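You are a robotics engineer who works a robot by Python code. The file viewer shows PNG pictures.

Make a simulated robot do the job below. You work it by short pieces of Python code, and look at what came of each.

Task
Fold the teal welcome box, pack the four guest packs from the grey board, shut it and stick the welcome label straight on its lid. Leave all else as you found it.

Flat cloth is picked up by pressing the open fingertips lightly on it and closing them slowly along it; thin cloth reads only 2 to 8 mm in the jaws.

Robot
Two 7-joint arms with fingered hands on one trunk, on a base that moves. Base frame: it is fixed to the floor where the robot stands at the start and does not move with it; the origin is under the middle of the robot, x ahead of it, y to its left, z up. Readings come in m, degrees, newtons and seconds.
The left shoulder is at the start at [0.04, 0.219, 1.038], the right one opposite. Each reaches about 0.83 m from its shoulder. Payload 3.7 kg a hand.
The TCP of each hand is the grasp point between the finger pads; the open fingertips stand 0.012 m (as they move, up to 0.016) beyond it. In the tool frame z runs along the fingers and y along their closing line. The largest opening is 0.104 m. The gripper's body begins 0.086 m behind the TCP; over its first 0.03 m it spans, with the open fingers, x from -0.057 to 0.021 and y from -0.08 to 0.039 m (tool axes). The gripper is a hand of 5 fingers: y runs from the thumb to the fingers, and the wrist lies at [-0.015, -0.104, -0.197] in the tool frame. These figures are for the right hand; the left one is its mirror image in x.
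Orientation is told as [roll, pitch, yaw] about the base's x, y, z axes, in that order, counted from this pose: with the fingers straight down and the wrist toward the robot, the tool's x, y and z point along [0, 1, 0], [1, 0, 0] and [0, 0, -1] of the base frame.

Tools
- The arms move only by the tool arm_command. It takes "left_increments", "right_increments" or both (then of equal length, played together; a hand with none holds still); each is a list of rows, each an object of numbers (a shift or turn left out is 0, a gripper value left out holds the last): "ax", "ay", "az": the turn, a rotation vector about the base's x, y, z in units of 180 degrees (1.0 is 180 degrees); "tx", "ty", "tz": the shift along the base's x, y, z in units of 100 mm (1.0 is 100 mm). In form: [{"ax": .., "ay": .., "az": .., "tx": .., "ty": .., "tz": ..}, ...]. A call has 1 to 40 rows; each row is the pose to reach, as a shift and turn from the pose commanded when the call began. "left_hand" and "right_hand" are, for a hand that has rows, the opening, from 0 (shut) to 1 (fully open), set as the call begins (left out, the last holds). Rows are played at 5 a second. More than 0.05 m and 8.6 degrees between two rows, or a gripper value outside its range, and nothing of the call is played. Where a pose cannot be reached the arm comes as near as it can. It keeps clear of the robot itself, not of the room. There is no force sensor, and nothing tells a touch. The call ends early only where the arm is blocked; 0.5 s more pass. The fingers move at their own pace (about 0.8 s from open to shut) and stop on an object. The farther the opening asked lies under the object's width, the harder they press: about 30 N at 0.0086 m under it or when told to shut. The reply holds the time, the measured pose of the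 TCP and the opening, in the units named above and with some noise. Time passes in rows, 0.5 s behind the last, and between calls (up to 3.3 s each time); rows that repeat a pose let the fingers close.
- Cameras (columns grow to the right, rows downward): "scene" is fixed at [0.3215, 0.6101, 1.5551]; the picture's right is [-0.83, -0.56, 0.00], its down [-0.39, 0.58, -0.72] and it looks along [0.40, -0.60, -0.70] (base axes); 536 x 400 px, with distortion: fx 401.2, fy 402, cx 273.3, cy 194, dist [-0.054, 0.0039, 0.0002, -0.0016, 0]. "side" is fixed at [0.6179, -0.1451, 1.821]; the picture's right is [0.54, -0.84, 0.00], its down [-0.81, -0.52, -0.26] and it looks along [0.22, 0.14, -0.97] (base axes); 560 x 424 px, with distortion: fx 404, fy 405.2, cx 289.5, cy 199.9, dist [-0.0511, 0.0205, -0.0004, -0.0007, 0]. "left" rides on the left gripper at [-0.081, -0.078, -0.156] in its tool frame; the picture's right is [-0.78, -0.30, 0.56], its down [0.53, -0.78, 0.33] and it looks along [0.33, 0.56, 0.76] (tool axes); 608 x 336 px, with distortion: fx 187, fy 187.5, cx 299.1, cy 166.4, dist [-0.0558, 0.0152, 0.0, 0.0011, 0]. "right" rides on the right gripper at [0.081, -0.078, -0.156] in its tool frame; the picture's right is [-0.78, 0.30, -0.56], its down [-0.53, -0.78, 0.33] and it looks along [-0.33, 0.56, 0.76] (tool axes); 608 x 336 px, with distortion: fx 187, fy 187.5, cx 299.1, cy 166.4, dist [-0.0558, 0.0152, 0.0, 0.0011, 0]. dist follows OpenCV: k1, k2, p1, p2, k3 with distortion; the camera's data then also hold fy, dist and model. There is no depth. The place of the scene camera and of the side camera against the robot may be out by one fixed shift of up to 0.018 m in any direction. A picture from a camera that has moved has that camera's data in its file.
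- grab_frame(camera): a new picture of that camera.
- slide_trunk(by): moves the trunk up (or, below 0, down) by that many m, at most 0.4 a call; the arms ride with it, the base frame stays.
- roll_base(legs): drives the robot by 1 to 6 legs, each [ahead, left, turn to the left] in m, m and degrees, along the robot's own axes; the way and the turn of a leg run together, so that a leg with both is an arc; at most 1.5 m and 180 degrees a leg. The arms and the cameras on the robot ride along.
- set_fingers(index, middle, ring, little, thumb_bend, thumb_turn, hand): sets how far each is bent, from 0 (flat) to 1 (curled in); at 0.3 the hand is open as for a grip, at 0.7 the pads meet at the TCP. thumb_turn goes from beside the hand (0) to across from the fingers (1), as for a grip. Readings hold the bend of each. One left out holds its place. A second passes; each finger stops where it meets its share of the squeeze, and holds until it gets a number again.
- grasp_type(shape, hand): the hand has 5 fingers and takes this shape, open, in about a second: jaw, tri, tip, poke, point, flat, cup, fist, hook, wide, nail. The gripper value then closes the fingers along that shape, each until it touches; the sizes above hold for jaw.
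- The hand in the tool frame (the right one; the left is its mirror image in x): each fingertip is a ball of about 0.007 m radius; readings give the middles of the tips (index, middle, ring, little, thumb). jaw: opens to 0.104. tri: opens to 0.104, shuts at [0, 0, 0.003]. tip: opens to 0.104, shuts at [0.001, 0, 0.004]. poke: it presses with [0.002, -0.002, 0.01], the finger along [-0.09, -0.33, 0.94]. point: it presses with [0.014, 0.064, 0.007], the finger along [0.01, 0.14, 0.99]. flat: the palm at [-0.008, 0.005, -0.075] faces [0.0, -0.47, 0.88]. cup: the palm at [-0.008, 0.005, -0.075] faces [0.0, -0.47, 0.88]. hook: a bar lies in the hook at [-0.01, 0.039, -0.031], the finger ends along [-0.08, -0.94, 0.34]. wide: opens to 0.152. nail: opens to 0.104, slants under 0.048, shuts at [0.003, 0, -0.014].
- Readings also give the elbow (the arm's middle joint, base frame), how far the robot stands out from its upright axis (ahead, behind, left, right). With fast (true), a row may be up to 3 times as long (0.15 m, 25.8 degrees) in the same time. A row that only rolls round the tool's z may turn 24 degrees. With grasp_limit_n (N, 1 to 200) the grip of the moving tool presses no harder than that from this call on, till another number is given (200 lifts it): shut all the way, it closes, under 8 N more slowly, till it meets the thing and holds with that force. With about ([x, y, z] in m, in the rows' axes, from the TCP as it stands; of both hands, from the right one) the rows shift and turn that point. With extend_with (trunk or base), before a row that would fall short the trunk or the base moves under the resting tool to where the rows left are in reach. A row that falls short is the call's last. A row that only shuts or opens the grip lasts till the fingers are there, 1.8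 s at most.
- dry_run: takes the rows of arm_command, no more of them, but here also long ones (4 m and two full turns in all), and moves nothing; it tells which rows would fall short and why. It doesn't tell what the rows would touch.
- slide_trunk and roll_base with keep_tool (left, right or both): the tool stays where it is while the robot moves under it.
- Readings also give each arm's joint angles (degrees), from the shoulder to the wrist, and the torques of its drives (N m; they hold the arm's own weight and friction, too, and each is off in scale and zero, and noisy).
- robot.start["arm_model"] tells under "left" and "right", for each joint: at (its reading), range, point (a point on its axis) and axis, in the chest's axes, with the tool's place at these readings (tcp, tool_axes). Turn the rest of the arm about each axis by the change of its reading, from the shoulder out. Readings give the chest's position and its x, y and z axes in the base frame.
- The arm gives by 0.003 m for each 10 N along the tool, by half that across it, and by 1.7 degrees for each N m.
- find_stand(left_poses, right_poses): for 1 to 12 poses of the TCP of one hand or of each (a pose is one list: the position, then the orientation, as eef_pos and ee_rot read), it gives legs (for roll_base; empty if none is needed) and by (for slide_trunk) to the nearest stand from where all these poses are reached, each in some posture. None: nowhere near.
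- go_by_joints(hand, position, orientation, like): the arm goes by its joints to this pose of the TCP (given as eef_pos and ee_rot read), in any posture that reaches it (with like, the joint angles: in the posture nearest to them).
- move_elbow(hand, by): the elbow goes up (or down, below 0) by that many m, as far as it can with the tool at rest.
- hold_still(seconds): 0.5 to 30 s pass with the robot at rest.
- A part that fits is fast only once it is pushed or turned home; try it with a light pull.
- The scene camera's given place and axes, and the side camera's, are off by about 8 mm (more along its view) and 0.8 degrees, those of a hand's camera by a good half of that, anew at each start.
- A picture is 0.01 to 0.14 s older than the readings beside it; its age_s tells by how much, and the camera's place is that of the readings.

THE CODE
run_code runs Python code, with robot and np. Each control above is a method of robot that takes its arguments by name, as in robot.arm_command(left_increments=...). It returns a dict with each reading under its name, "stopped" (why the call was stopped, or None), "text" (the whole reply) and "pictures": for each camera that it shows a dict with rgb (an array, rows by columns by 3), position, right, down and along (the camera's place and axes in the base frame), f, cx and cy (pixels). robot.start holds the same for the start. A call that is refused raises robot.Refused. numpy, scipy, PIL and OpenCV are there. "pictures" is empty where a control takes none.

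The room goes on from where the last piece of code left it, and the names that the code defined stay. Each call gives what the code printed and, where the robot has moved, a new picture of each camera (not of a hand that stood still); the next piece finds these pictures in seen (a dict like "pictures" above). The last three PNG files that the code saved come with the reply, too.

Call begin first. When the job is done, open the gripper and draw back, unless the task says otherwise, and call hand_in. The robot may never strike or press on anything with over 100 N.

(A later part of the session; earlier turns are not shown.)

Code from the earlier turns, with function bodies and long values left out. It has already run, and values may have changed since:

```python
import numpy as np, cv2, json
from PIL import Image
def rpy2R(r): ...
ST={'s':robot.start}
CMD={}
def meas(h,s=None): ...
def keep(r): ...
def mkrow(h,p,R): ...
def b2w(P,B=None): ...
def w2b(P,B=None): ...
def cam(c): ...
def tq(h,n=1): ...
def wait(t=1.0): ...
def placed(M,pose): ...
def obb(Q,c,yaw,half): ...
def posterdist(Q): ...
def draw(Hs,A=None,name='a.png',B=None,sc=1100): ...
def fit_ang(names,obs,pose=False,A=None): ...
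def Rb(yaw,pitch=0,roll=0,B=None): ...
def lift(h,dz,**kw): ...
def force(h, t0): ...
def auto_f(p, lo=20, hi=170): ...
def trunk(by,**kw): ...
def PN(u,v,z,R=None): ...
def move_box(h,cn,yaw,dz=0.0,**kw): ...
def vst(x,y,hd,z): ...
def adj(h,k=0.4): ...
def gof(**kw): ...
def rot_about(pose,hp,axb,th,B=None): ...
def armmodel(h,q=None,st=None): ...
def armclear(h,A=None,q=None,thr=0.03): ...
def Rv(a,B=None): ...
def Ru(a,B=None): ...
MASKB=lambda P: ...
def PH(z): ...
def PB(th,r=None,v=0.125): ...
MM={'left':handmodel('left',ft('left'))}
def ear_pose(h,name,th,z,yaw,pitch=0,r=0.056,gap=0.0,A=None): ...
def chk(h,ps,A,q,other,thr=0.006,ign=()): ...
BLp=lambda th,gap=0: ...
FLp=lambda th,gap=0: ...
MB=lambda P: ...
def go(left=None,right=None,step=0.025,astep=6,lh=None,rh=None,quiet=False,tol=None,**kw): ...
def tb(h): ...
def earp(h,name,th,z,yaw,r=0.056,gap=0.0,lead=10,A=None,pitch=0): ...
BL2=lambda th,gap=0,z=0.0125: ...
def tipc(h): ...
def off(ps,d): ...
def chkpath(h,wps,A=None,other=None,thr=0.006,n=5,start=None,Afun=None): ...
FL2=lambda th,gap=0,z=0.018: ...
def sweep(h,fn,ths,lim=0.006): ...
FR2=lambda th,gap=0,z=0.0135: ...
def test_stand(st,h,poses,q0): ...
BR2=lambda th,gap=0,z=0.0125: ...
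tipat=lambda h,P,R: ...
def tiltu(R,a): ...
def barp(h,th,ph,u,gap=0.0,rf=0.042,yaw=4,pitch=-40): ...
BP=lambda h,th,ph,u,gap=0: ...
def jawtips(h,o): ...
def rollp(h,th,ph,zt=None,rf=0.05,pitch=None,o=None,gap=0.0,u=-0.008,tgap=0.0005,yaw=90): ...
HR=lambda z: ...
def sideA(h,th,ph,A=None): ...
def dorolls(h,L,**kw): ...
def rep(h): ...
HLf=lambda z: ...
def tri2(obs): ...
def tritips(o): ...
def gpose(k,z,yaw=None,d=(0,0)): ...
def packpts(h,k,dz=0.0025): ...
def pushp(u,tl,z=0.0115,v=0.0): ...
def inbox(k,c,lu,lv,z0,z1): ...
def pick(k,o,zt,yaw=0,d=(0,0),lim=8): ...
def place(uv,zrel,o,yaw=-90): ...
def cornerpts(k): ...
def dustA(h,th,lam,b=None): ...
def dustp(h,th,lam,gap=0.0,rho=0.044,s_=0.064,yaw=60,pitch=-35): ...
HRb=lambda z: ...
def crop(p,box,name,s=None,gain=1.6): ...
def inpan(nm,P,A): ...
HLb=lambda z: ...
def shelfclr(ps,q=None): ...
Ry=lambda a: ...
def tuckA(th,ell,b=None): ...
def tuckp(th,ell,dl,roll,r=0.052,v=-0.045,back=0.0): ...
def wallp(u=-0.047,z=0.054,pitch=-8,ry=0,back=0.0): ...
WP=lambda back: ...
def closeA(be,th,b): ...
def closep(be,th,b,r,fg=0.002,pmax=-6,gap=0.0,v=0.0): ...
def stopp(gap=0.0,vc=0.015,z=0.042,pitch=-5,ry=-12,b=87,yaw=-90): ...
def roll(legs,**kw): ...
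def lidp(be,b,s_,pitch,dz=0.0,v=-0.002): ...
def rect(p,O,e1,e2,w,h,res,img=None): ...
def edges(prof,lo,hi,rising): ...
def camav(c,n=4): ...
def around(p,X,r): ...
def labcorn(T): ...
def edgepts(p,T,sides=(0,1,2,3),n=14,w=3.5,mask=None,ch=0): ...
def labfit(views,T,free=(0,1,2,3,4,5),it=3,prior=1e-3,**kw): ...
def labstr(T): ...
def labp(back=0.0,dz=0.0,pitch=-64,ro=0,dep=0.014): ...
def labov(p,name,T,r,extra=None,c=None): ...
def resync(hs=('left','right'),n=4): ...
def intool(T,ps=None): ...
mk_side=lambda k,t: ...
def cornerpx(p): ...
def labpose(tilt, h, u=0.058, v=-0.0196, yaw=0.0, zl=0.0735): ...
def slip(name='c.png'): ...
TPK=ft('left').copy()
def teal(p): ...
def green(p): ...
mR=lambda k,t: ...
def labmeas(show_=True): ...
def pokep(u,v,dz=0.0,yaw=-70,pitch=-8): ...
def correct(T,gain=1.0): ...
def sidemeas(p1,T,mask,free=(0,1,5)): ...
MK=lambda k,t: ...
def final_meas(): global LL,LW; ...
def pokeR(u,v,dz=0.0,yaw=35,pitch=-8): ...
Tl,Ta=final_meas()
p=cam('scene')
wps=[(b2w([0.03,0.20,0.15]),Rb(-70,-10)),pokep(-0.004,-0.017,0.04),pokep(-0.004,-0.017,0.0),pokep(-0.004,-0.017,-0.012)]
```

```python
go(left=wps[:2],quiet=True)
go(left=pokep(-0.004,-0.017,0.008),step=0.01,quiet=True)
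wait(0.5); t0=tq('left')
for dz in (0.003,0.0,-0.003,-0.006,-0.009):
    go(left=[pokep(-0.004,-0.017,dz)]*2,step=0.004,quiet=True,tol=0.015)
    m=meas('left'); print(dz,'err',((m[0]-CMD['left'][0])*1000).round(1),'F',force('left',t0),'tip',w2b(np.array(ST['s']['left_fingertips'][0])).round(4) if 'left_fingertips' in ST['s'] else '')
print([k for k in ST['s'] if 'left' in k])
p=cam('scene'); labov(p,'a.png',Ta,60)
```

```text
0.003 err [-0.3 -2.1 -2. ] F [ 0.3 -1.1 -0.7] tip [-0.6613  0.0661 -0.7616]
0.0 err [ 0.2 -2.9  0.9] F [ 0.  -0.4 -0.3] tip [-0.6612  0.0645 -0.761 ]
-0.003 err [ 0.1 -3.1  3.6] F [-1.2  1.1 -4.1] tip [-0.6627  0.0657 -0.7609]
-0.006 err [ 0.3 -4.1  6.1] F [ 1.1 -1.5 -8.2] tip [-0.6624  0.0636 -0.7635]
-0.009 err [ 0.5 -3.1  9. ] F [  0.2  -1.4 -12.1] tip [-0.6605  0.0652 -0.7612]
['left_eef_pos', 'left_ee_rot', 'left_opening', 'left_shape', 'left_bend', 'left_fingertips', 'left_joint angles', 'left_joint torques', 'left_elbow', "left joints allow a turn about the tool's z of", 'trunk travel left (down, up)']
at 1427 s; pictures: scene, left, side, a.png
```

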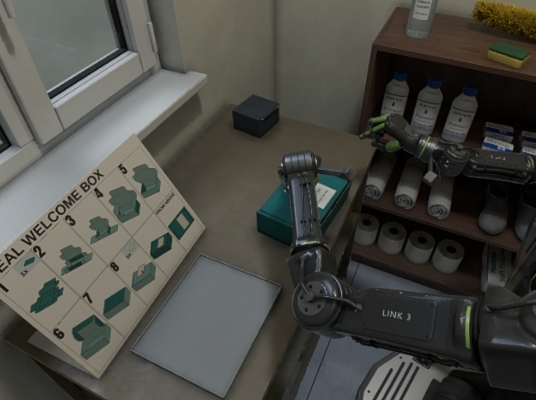

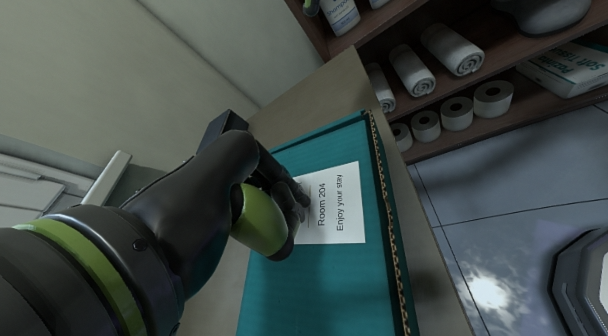

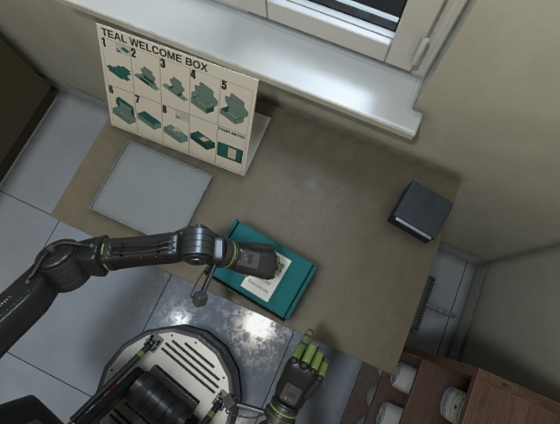

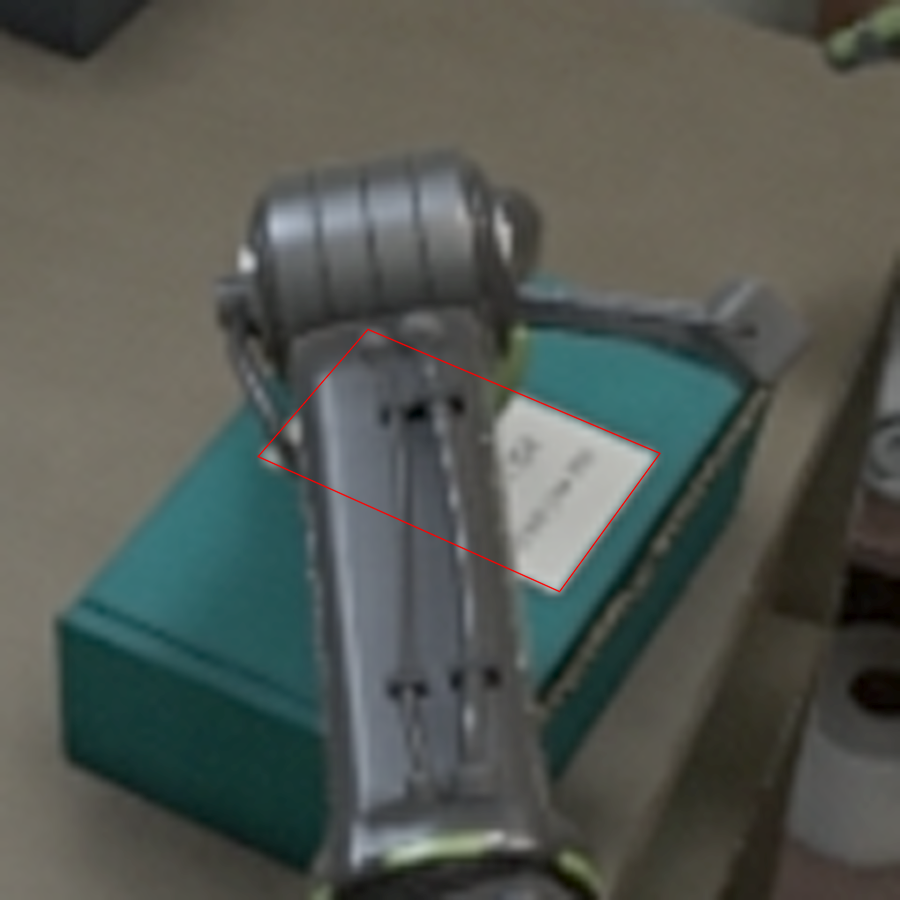

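```python
wait(1.5)
go(left=pokep(-0.004,-0.017,0.010),step=0.006,quiet=True,tol=0.015)
grid=[(0.022,-0.017),(0.043,-0.017),(0.043,0.011),(0.012,0.011),(-0.020,0.011),(-0.051,0.011),(-0.051,-0.017),(-0.030,-0.017),(-0.051,-0.045),(-0.020,-0.045),(0.012,-0.045),(0.043,-0.045)]
chkpath('left',[pokep(u,v,0.0) for u,v in grid],other=placed(MM['right'],CMD['right']),thr=0.02)
p=cam('left'); Image.fromarray(p['rgb']).resize((1216,672),Image.LANCZOS).save('a.png')
```

```text
0 [61, 8, -58, 64, 68, -56, -22] {'idx2:l': 10.0, 'idxT:l': 0.2} ik 0.0 
1 [64, 6, -57, 56, 71, -56, -28] {'idx2:l': 9.9, 'idxT:l': 0.1} ik 0.0 
2 [62, 10, -56, 60, 72, -57, -28] {'idx2:l': 9.9, 'idxT:l': 0.1} ik 0.0 
3 [59, 14, -58, 71, 68, -58, -21] {'idx2:l': 9.9, 'idxT:l': 0.2} ik 0.0 
4 [57, 17, -59, 81, 64, -58, -14] {'idx2:l': 10.1, 'idxT:l': 0.3} ik 0.0 
5 [54, 19, -59, 89, 60, -59, -7] {'idx2:l': 10.2, 'idxT:l': 0.5, 'idxT:t': 13.3} ik 0.0 
6 [55, 14, -61, 85, 58, -59, -6] {'idx2:l': 10.3, 'idxT:l': 0.6, 'idxT:t': 13.3} ik 0.0 
7 [57, 13, -60, 80, 61, -58, -10] {'idx2:l': 10.2, 'idxT:l': 0.5, 'idxT:t': 17.1} ik 0.0 
8 [57, 10, -61, 81, 57, -58, -5] {'idx2:l': 10.3, 'idxT:l': 0.5, 'idxT:t': 13.3} ik 0.0 
9 [59, 8, -60, 72, 61, -57, -12] {'idx2:l': 10.2, 'idxT:l': 0.5, 'idxT:t': 19.0} ik 0.0 
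10 [62, 4, -59, 62, 65, -56, -20] {'idx2:l': 10.0, 'idxT:l': 0.3} ik 0.0 
11 [65, 0, -57, 50, 70, -55, -29] {'idx2:l': 9.9, 'idxT:l': 0.1} ik 0.0
at 1430 s; pictures: scene, left, side, a.png
```

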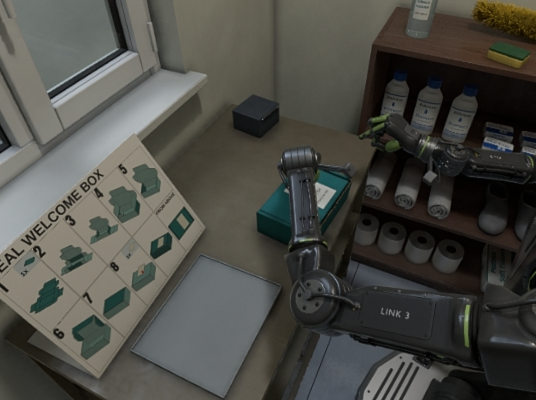

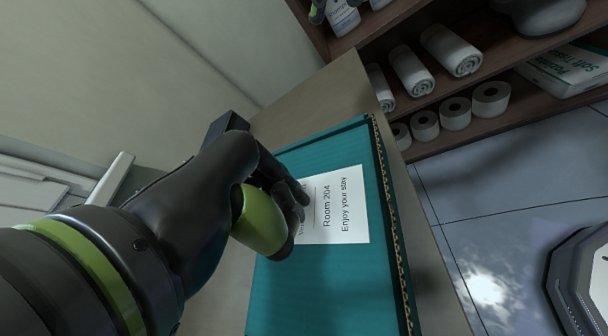

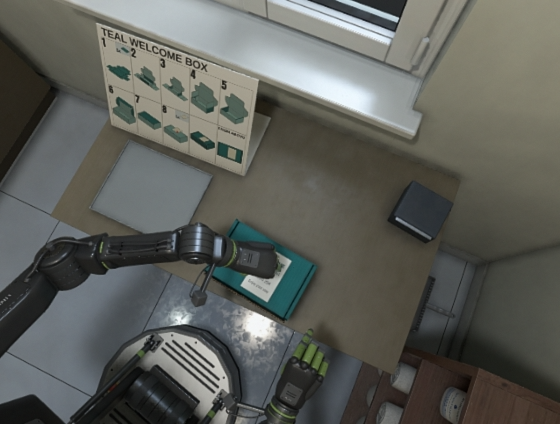

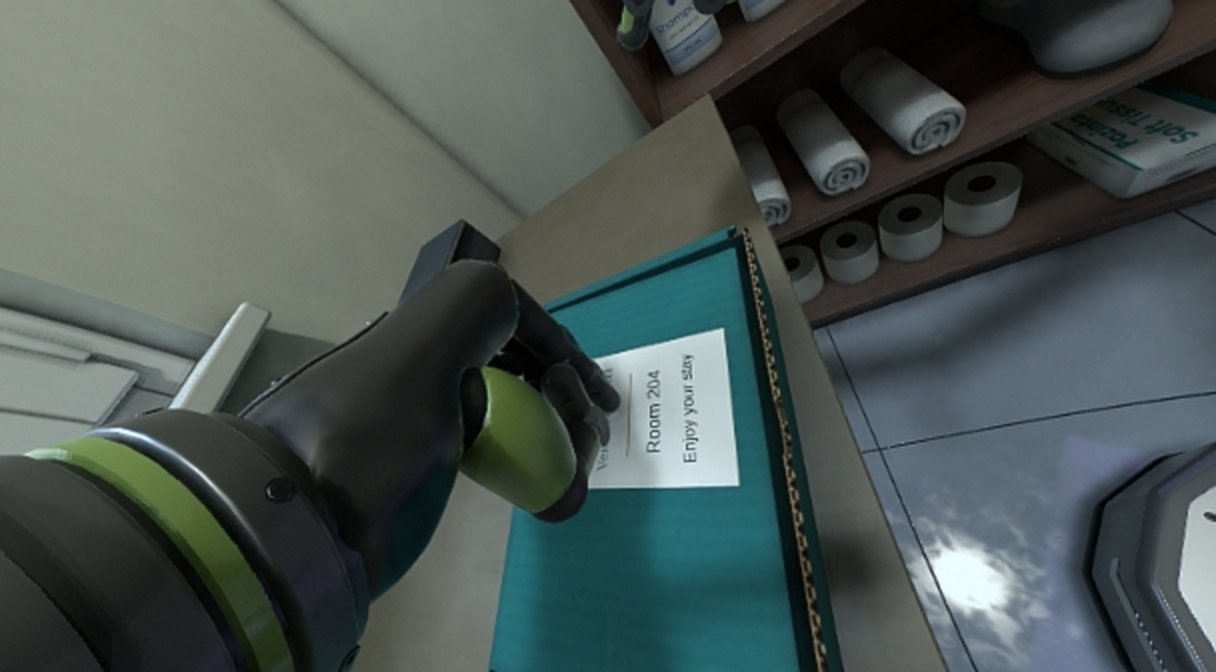

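```python
def presspt(u,v,dz=-0.008,hold=4):
    go(left=[pokep(u,v,0.010)]*2,step=0.012,quiet=True)
    go(left=[pokep(u,v,0.005)]*2,step=0.006,quiet=True)
    t0=tq('left')
    go(left=[pokep(u,v,dz)]*(1+hold),step=0.004,quiet=True,tol=0.015)
    m=meas('left'); tip=w2b(m[0]+m[1]@TPK[0])
    print((u,v),'tip',(tip*1000).round(1),'err',((m[0]-CMD['left'][0])*1000).round(1),'F',force('left',t0))
    go(left=pokep(u,v,0.010),step=0.006,quiet=True,tol=0.015)
for u,v in grid[:6]: presspt(u,v)
p=cam('side'); labov(p,'a.png',Ta,60)
```

```text
(0.022, -0.017) tip [ 23.1 -18.4  76.3] err [ 1.1 -1.3  6.8] F [-1.8 -0.8 -9.7]
(0.043, -0.017) tip [ 44.8 -19.6  77.5] err [ 1.9 -2.4  7.4] F [ 0.4 -0.3 -9.8]
(0.043, 0.011) tip [45.1  9.7 79. ] err [ 2.1 -1.2  8.9] F [ -0.   -1.4 -12.2]
(0.012, 0.011) tip [11.4  8.7 77.2] err [-0.5 -2.4  8. ] F [ -0.    1.7 -10.3]
(-0.02, 0.011) tip [-20.    8.8  76.1] err [ 0.  -2.2  7.9] F [ -1.3   1.6 -10.2]
(-0.051, 0.011) tip [-49.8  10.6  75.1] err [ 1.2 -0.3  7.8] F [  0.4  -0.8 -10.9]
at 1459 s; pictures: scene, left, side, a.png
```

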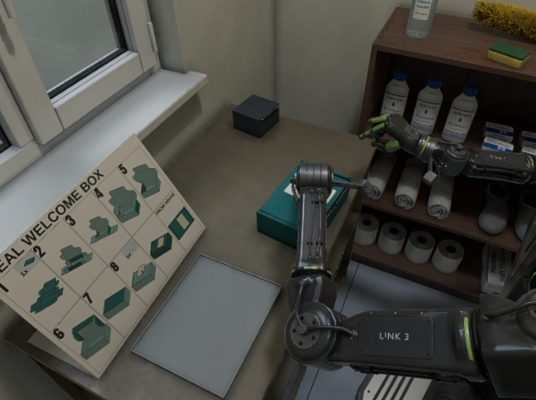

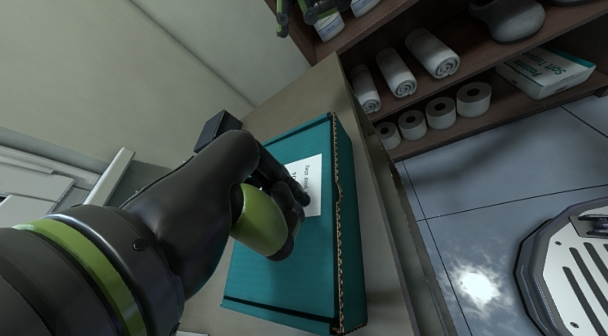

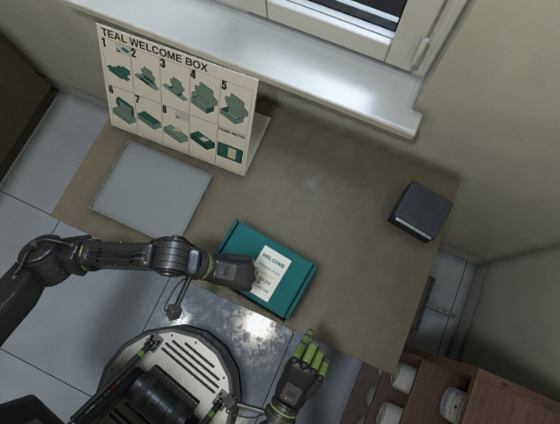

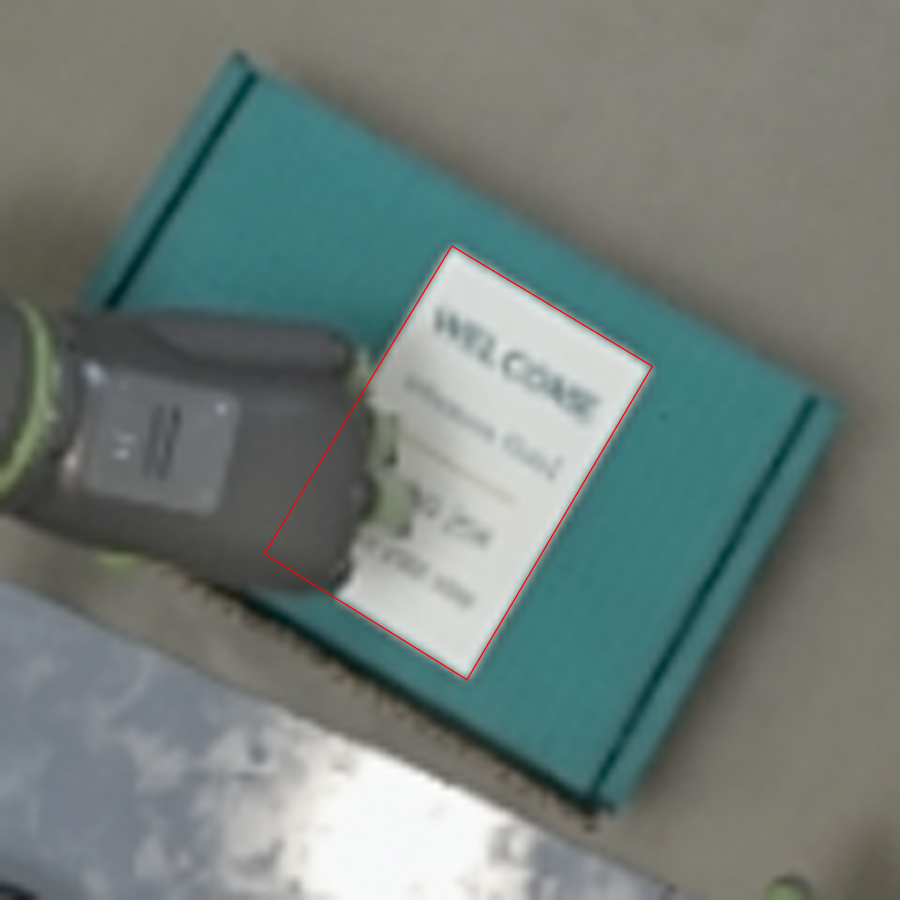

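```python
for u,v in grid[6:]: presspt(u,v+(0.001 if v<-0.04 else 0))
p=cam('side'); labov(p,'a.png',Ta,60)
```

```text
(-0.051, -0.017) tip [-49.6 -18.1  74.2] err [ 1.4 -1.   6.9] F [ -1.8   1.2 -10.1]
(-0.03, -0.017) tip [-29.2 -19.4  75. ] err [ 0.9 -2.4  7.1] F [-0.7 -0.7 -9.7]
(-0.051, -0.044) tip [-49.  -46.4  74.3] err [ 2.1 -2.3  7. ] F [ -1.4  -0.1 -10.9]
(-0.02, -0.044) tip [-19.  -44.3  75.7] err [ 1.  -0.2  7.5] F [  1.7  -1.  -10.5]
(0.012, -0.044) tip [ 12.6 -46.9  77.4] err [ 0.8 -2.8  8.2] F [  0.3  -0.8 -11.7]
(0.043, -0.044) tip [ 43.1 -47.1  78. ] err [ 0.2 -3.1  7.9] F [ -0.7   0.5 -10.2]
at 1487 s; pictures: scene, left, side, a.png
```

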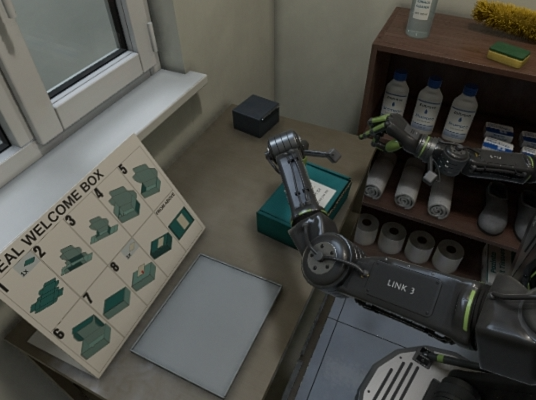

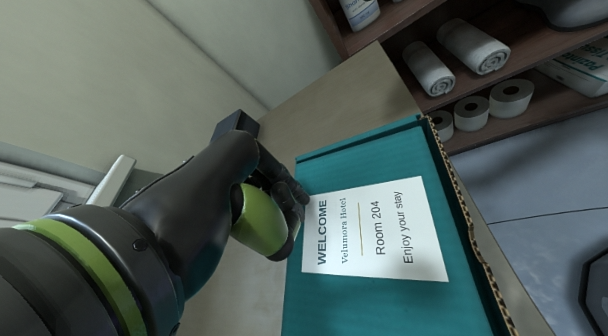

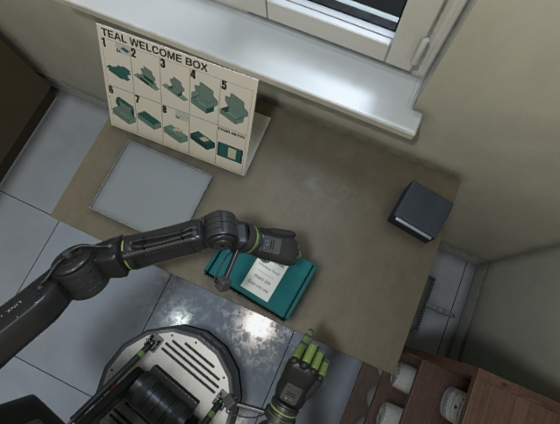

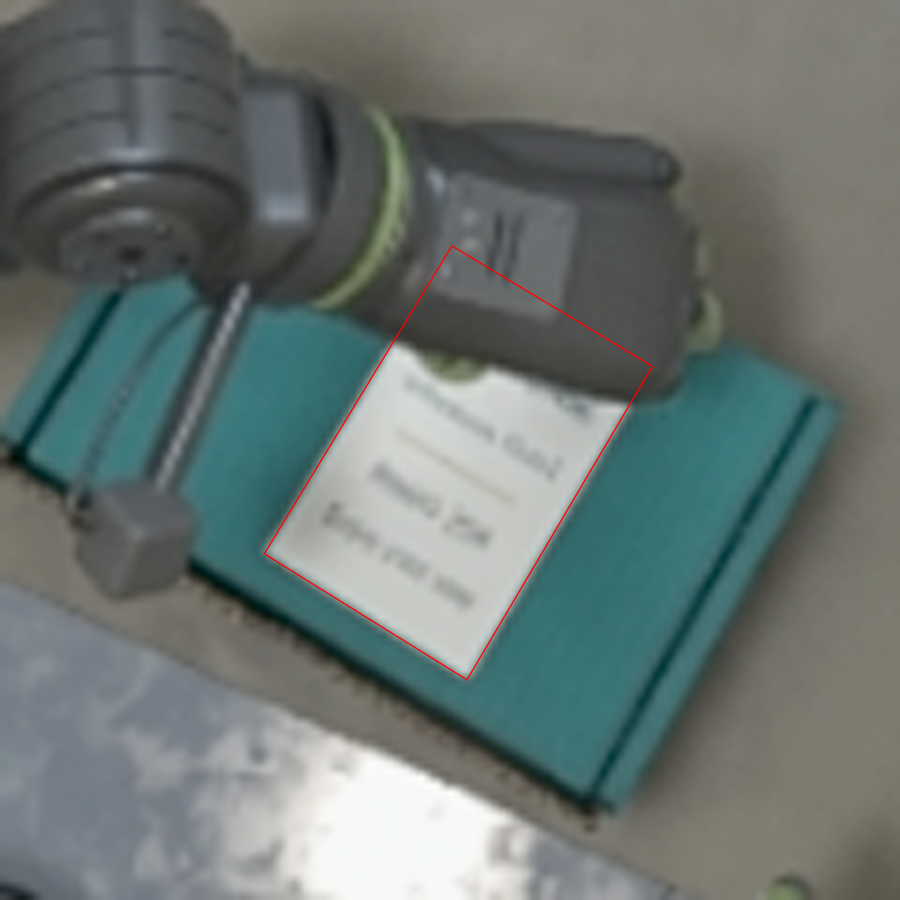

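```python
grid2=[(0.045,-0.030),(0.028,-0.045),(0.028,-0.030),(0.028,-0.002),(0.045,-0.002),(0.028,0.014),(-0.004,0.014),(-0.004,-0.002),(-0.036,-0.002),(-0.036,0.014),(-0.054,-0.002),(-0.054,-0.030),(-0.036,-0.030),(-0.036,-0.045),(-0.004,-0.045),(-0.004,-0.030)]
for u,v in grid2: presspt(u,v,hold=3)
p=cam('side'); labov(p,'a.png',Ta,60)
```

```text
(0.045, -0.03) tip [ 45.5 -33.4  77. ] err [ 0.7 -3.4  6.8] F [ 0.6  0.6 -9.2]
(0.028, -0.045) tip [ 30.2 -46.8  76.8] err [ 2.2 -1.7  7.1] F [ -1.7  -0.3 -12.9]
(0.028, -0.03) tip [ 28.8 -32.7  77.1] err [ 0.9 -2.7  7.4] F [-2.2  1.5 -9.3]
(0.028, -0.002) tip [29.1 -3.9 78.3] err [ 1.2 -1.8  8.6] F [ -0.3   2.  -10.2]
(0.045, -0.002) tip [46.3 -3.6 77.2] err [ 1.3 -1.5  7. ] F [-0.  -0.6 -9.7]
(0.028, 0.014) tip [29.2 14.1 76.8] err [1.2 0.2 7.1] F [  1.3   0.5 -10.5]
(-0.004, 0.014) tip [-2.6 11.9 76.3] err [ 1.5 -2.   7.6] F [ -0.4  -0.8 -10.6]
(-0.004, -0.002) tip [-2.2 -4.2 76.6] err [ 1.9 -2.1  7.9] F [ 0.3  1.5 -9.5]
(-0.036, -0.002) tip [-36.1  -3.9  75. ] err [ 0.  -1.9  7.3] F [-0.9  1.6 -9.9]
(-0.036, 0.014) tip [-35.1  12.   74.7] err [ 1.  -1.9  7. ] F [-2.   0.4 -9.4]
(-0.054, -0.002) tip [-53.   -4.2  74.8] err [ 1.1 -2.2  7.6] F [  0.9   2.  -10.5]
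(-0.054, -0.03) tip [-52.9 -33.   75.7] err [ 1.2 -2.9  8.5] F [-2.   2.3 -9.2]
(-0.036, -0.03) tip [-35.7 -31.3  74. ] err [ 0.3 -1.3  6.3] F [  0.6  -1.7 -10.6]
(-0.036, -0.045) tip [-36.4 -47.4  75. ] err [-0.3 -2.4  7.3] F [ 0.2  0.7 -9.7]
(-0.004, -0.045) tip [ -2.2 -47.2  77.7] err [ 1.9 -2.1  9. ] F [  2.8  -0.9 -10.6]
(-0.004, -0.03) tip [ -3.7 -32.   75.3] err [ 0.4 -2.   6.6] F [  0.   -1.3 -11. ]
at 1554 s; pictures: scene, left, side, a.png
```

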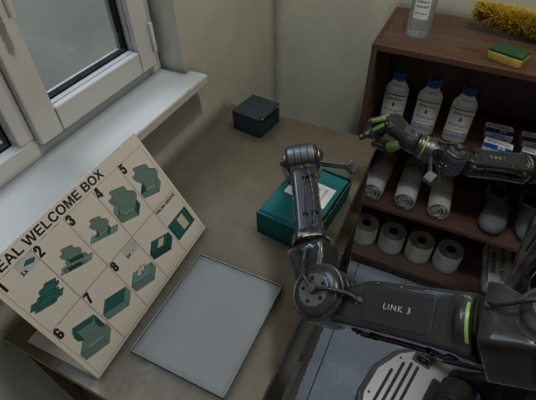

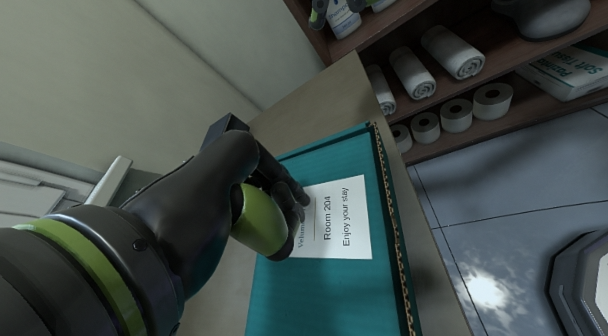

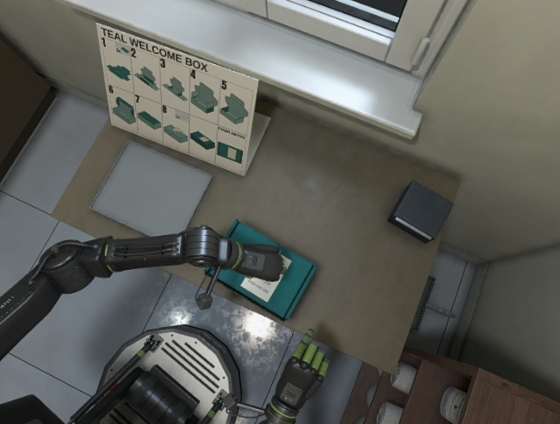

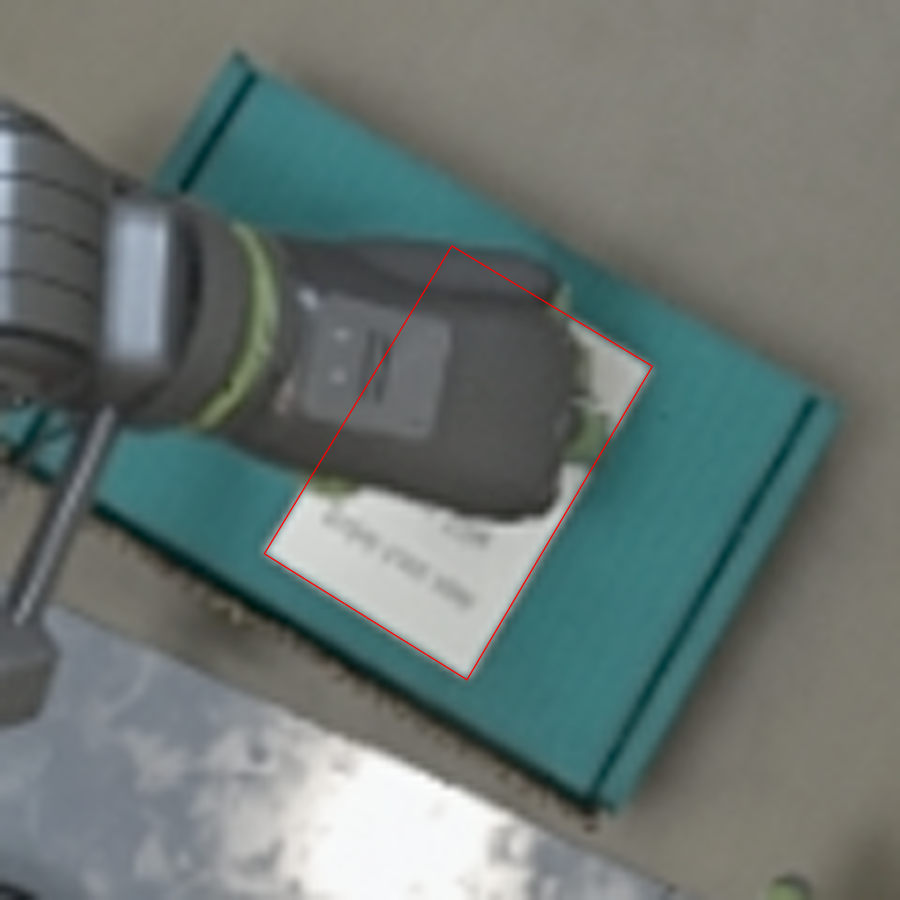

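```python
u0,v0=-0.005,-0.015
go(left=[pokep(u0,v0,0.010)]*2,step=0.012,quiet=True)
go(left=[pokep(u0,v0,0.005)]*2,step=0.006,quiet=True)
t0=tq('left')
go(left=[pokep(u0,v0,-0.003)]*2,step=0.004,quiet=True,tol=0.015)
def rep():
    m=meas('left'); tip=w2b(m[0]+m[1]@TPK[0]); print('tip',(tip*1000).round(1),'err',((m[0]-CMD['left'][0])*1000).round(1),'F',force('left',t0))
rep()
for k in (0.5,1.0):
    go(left=[pokep(u0+0.007*k,v0-0.005*k,-0.003)]*2,step=0.002,quiet=True,tol=0.015); rep()
go(left=pokep(u0+0.005,v0-0.004,0.012),step=0.005,quiet=True,tol=0.015)
go(left=[pokep(u0+0.005,v0-0.004,0.04),(b2w([0.03,0.20,0.15]),Rb(-70,-10)),(np.array([0.68,0.30,0.93]),rpy2R([0,-15,-60]))])
Tl2,Ta2=final_meas()
```

```text
tip [ -5.  -15.9  75.7] err [-0.  -0.9  2. ] F [ 0.2  0.  -3.5]
tip [ -0.9 -18.4  77.3] err [ 0.7 -0.9  3.5] F [ 0.5  0.5 -3. ]
tip [  1.4 -19.8  77.4] err [-0.6  0.1  3.5] F [ 1.5 -0.5 -3.3]
left [0.6814 0.3024 0.9309] [  0.4 -14.9 -59.9] err mm [1.4 2.4 0.9] deg [ 0.3 -0.3  0.2] open 0.0 
   q [50.4, 52.2, -34.3, 81.6, 97.4, -67.6, -44.0] elbow [0.3388, 0.5095, 1.0183] 
lid side (array([ 0.662 , -0.0306,  0.8349]), array([ 3.16, -1.5 , -0.  ])) [72, 8] 0.37
lid both (array([ 0.662 , -0.0306,  0.8346]), array([ 3.11, -0.19,  0.07])) [72, 8, 40, 7] 0.32
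label side (array([ 0.659 , -0.0481,  0.8356]), array([ 2.18, -1.5 ,  0.  ])) [96] 0.11
label both (array([ 0.6592, -0.048 ,  0.8346]), array([ 2.05, -0.92, -0.29])) [96, 96] 0.1
label in lid frame mm [ -4.  -17.3   0.8] deg [-0.98 -0.   -0.03]
label in lid frame mm [ -3.8 -17.2  -0. ] deg [-1.06 -0.73 -0.37]
at 1563 s; pictures: scene, left, side, a.png, b.png
```

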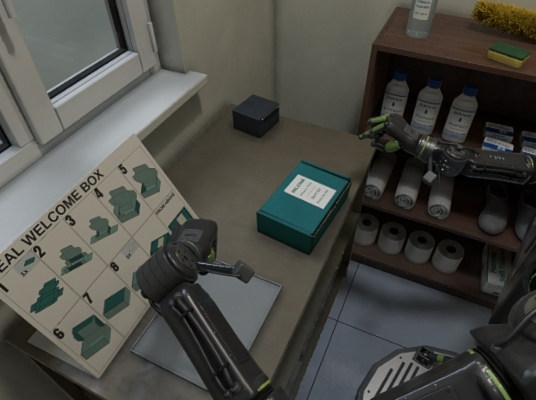

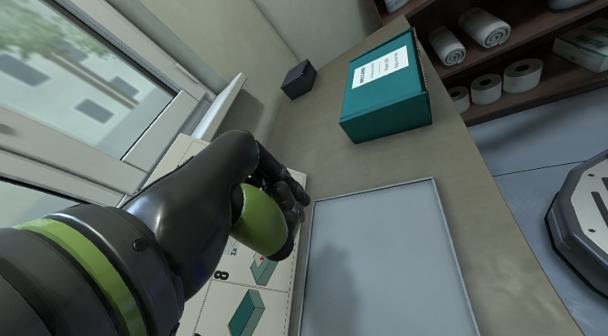

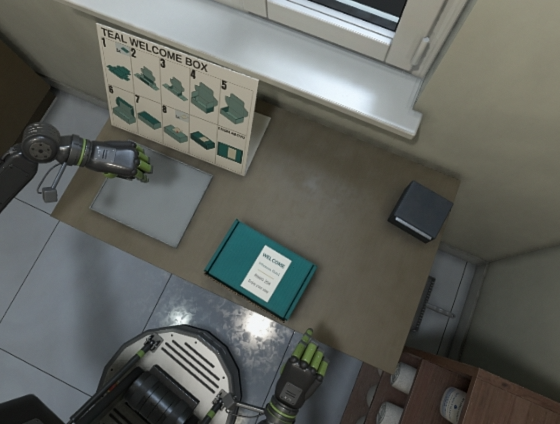

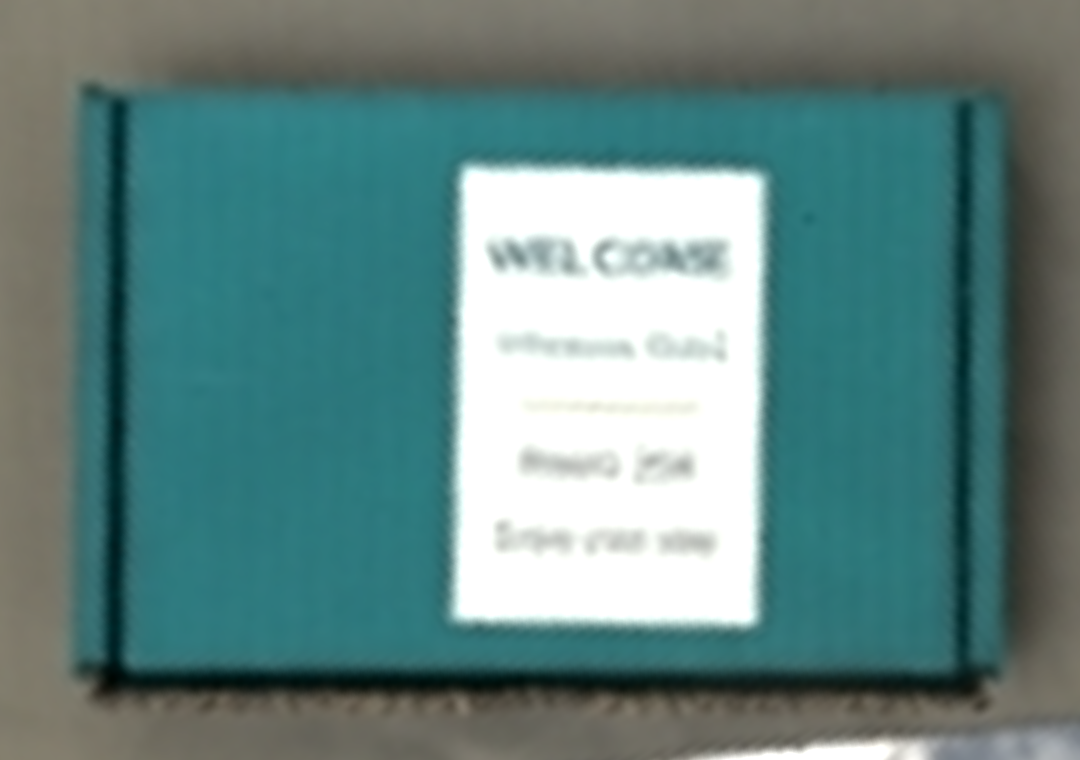

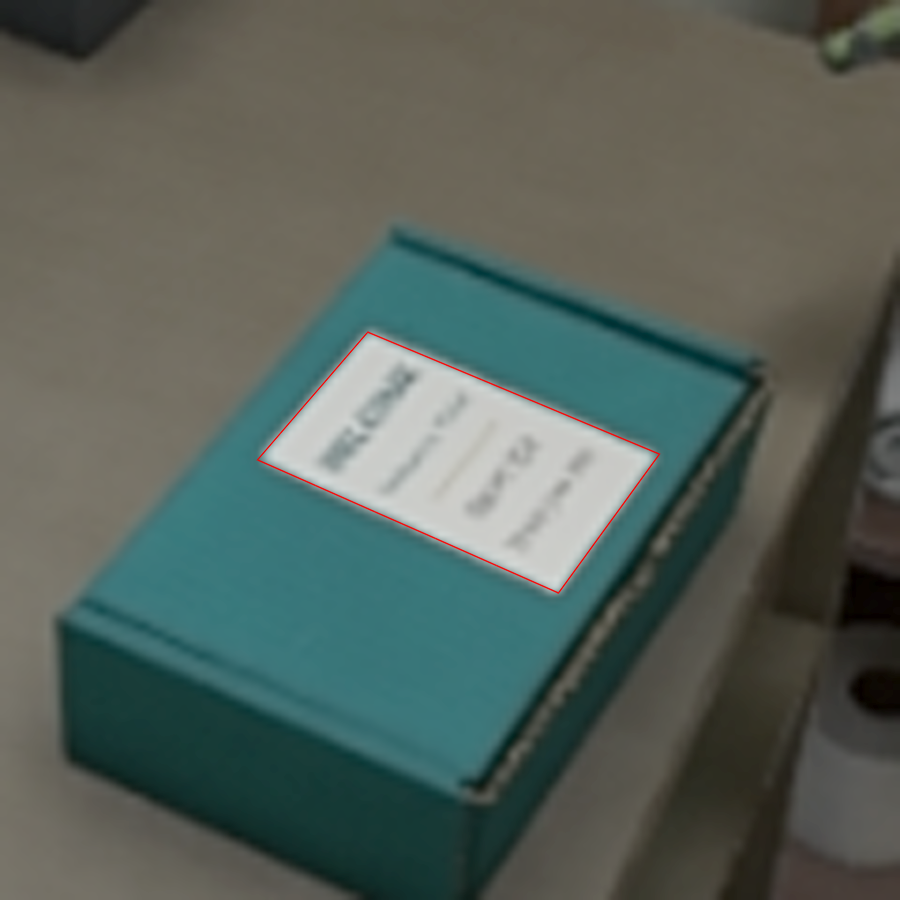

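```python
wl=[(np.array([0.60,0.32,1.02]),rpy2R([0,-30,-40]))]
wr=[(np.array([0.57,-0.20,1.02]),rpy2R([0,-62,5]))]
chkpath('left',wl); chkpath('right',wr)
print(shelfclr(wr[0]))
print(robot.dry_run(left_increments=[mkrow('left',*wl[0])],right_increments=[mkrow('right',*wr[0])])['text'][:600])
```

```text
0 [26, 86, -23, 117, 103, -28, -15] {} ik 0.0 
0 [4, 61, -21, 137, -33, -41, 84] {} ik 0.0 0.083
247
every row is in reach
left fingertips at the last pose, as now bent (base frame): [[0.601, 0.316, 1.018], [0.585, 0.343, 1.059], [0.59, 0.36, 1.065], [0.595, 0.373, 1.07], [0.579, 0.329, 1.054]]
right fingertips at the last pose, as now bent (base frame): [[0.573, -0.198, 1.018], [0.528, -0.214, 1.038], [0.521, -0.231, 1.039], [0.515, -0.244, 1.042], [0.532, -0.199, 1.035]]
at 1563 s; pictures: scene, side
```

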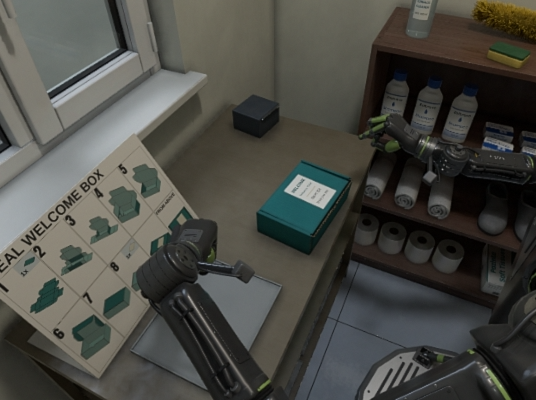

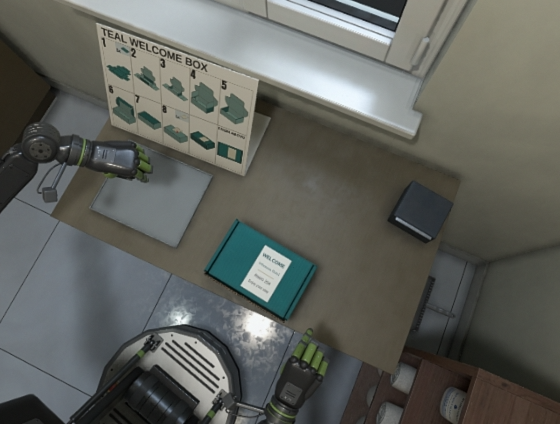

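```python
print(ST['s']['trunk travel left (down, up)'])
up=min(0.10,ST['s']['trunk travel left (down, up)'][1]-0.01)
if up>0.01:
    r=keep(robot.slide_trunk(by=up)); print(r['stopped']); resync()
for h in ('left','right'):
    keep(robot.grasp_type(shape='jaw',hand=h))
resync()
go(left=[CMD['left']]*3,right=[CMD['right']]*3,lh=1.0,rh=1.0)
wait(3.0)
for i,c in enumerate(('side','scene')):
    a=robot.start['pictures'][c]['rgb']; b=cam(c)['rgb']
    Image.fromarray(np.hstack([a,b])).resize((int(a.shape[1]*2*1.6),int(a.shape[0]*1.6)),Image.LANCZOS).save('ab'[i]+'.png')
```

```text
[-0.373, 0.098]
None
left [0.6802 0.3016 1.017 ] [  0.4 -14.9 -59.9] err mm [ 0.7  0.2 -0.6] deg [-0. -0. -0.] open 0.1026 
   q [50.5, 52.7, -35.3, 82.2, 97.9, -66.8, -43.8] elbow [0.3396, 0.5145, 1.107] 
right [ 0.6009 -0.2058  1.0208] [  0.5 -62.1   5.4] err mm [ 0.  -0.1  0. ] deg [0. 0. 0.] open 0.0979 
   q [-1.6, 47.0, -20.3, 121.5, -54.0, -26.2, 93.4] elbow [0.1226, -0.3853, 1.0034] gap 0.131
at 1577 s; pictures: scene, right, left, side, a.png, b.png
```

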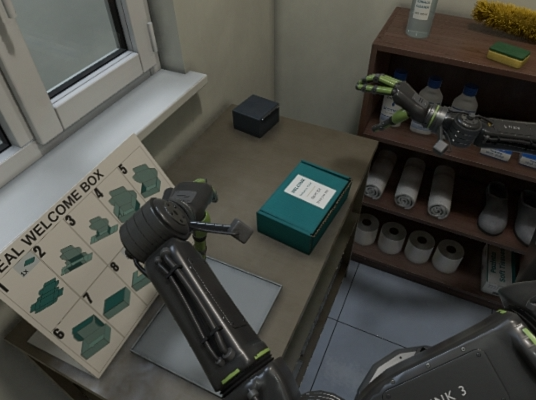

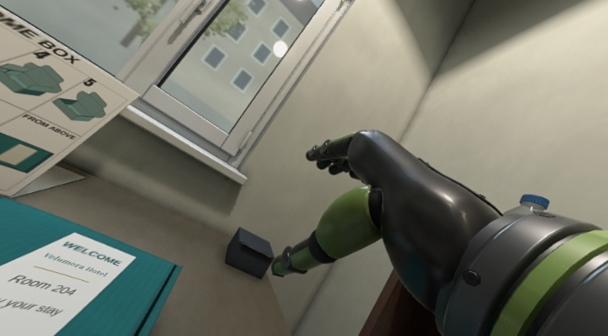

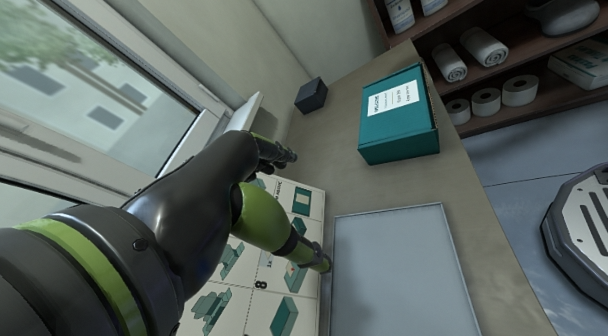

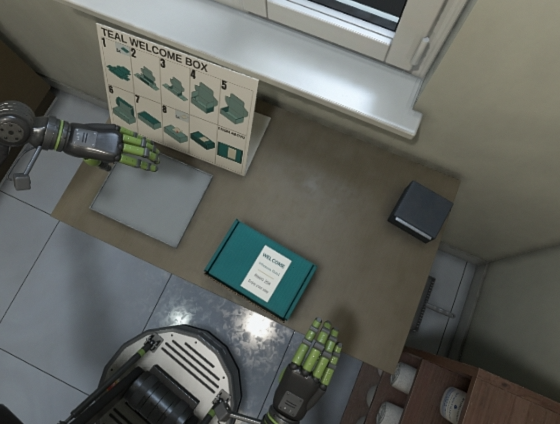

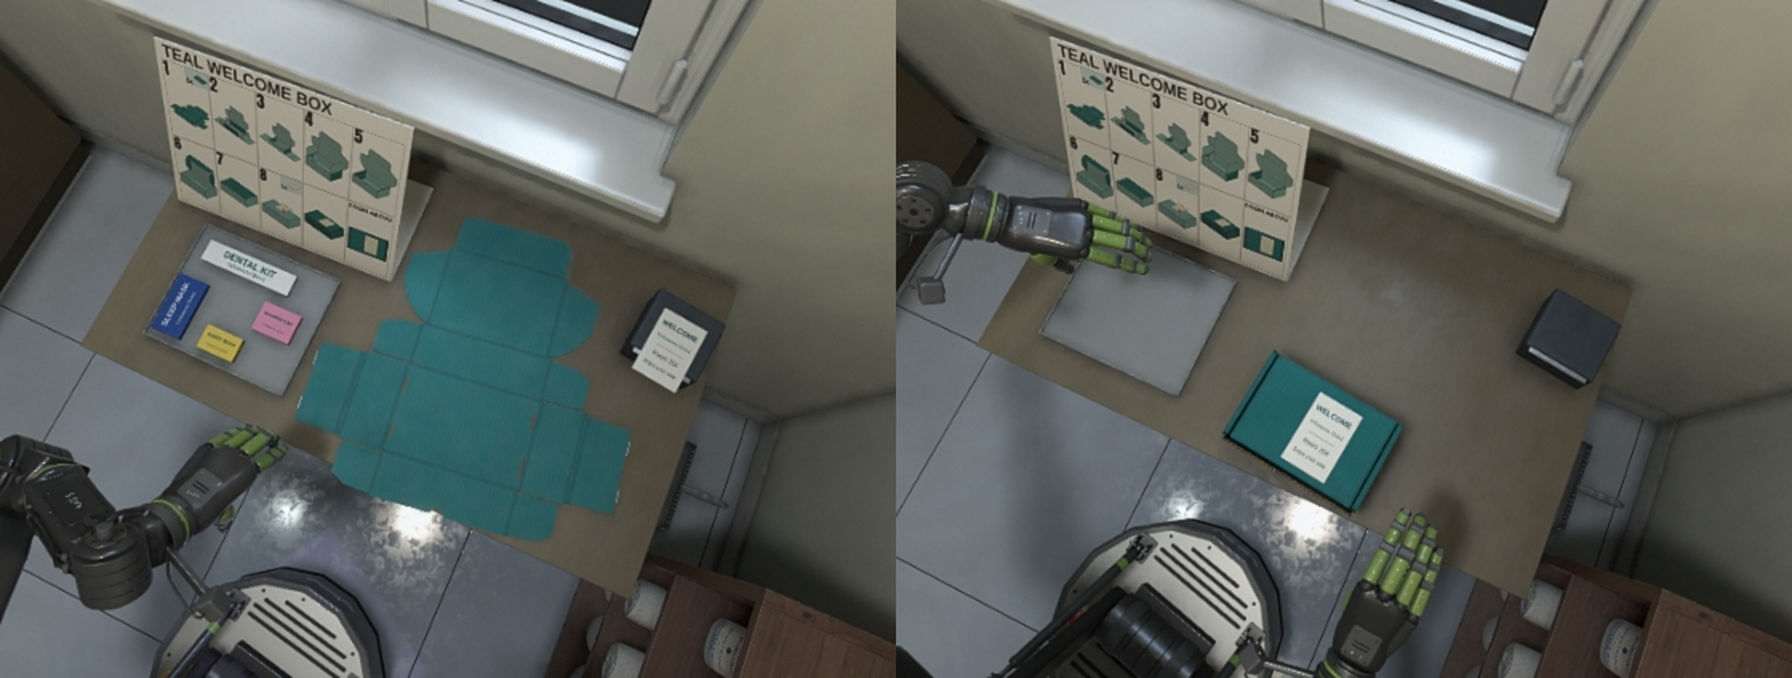

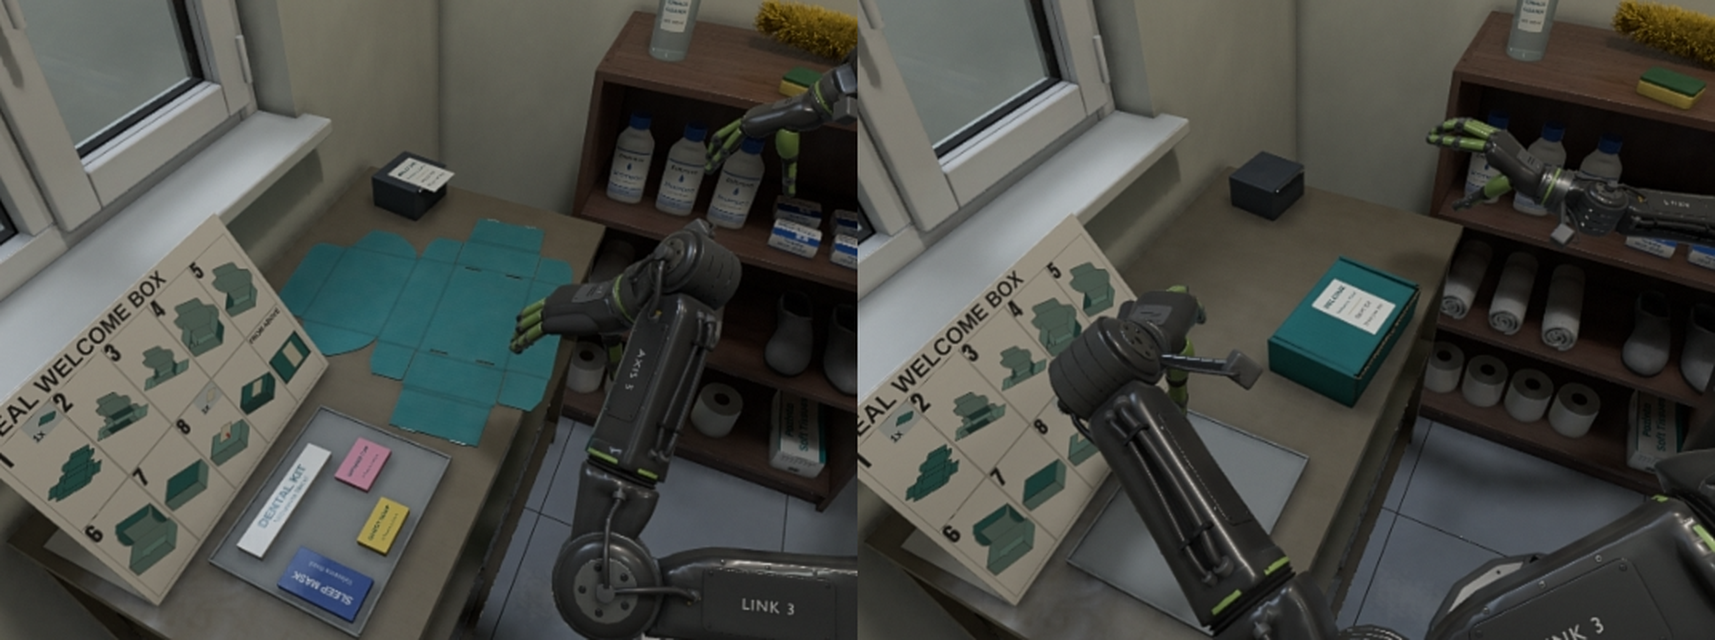

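```python
wait(10.0)
Tl3,Ta3=final_meas()
```

```text
lid side (array([ 0.6621, -0.0306,  0.8349]), array([ 3.17, -1.5 ,  0.  ])) [72, 8] 0.36
lid both (array([ 0.662 , -0.0306,  0.8346]), array([ 3.11, -0.22,  0.07])) [72, 8, 40, 7] 0.31
label side (array([ 0.659 , -0.0481,  0.8356]), array([ 2.18, -1.5 ,  0.  ])) [96] 0.11
label both (array([ 0.6592, -0.048 ,  0.8346]), array([ 2.05, -0.92, -0.29])) [96, 96] 0.1
label in lid frame mm [ -4.  -17.3   0.8] deg [-0.99 -0.   -0.03]
label in lid frame mm [ -3.8 -17.2  -0. ] deg [-1.06 -0.7  -0.36]
at 1591 s; pictures: scene, side, a.png, b.png
```

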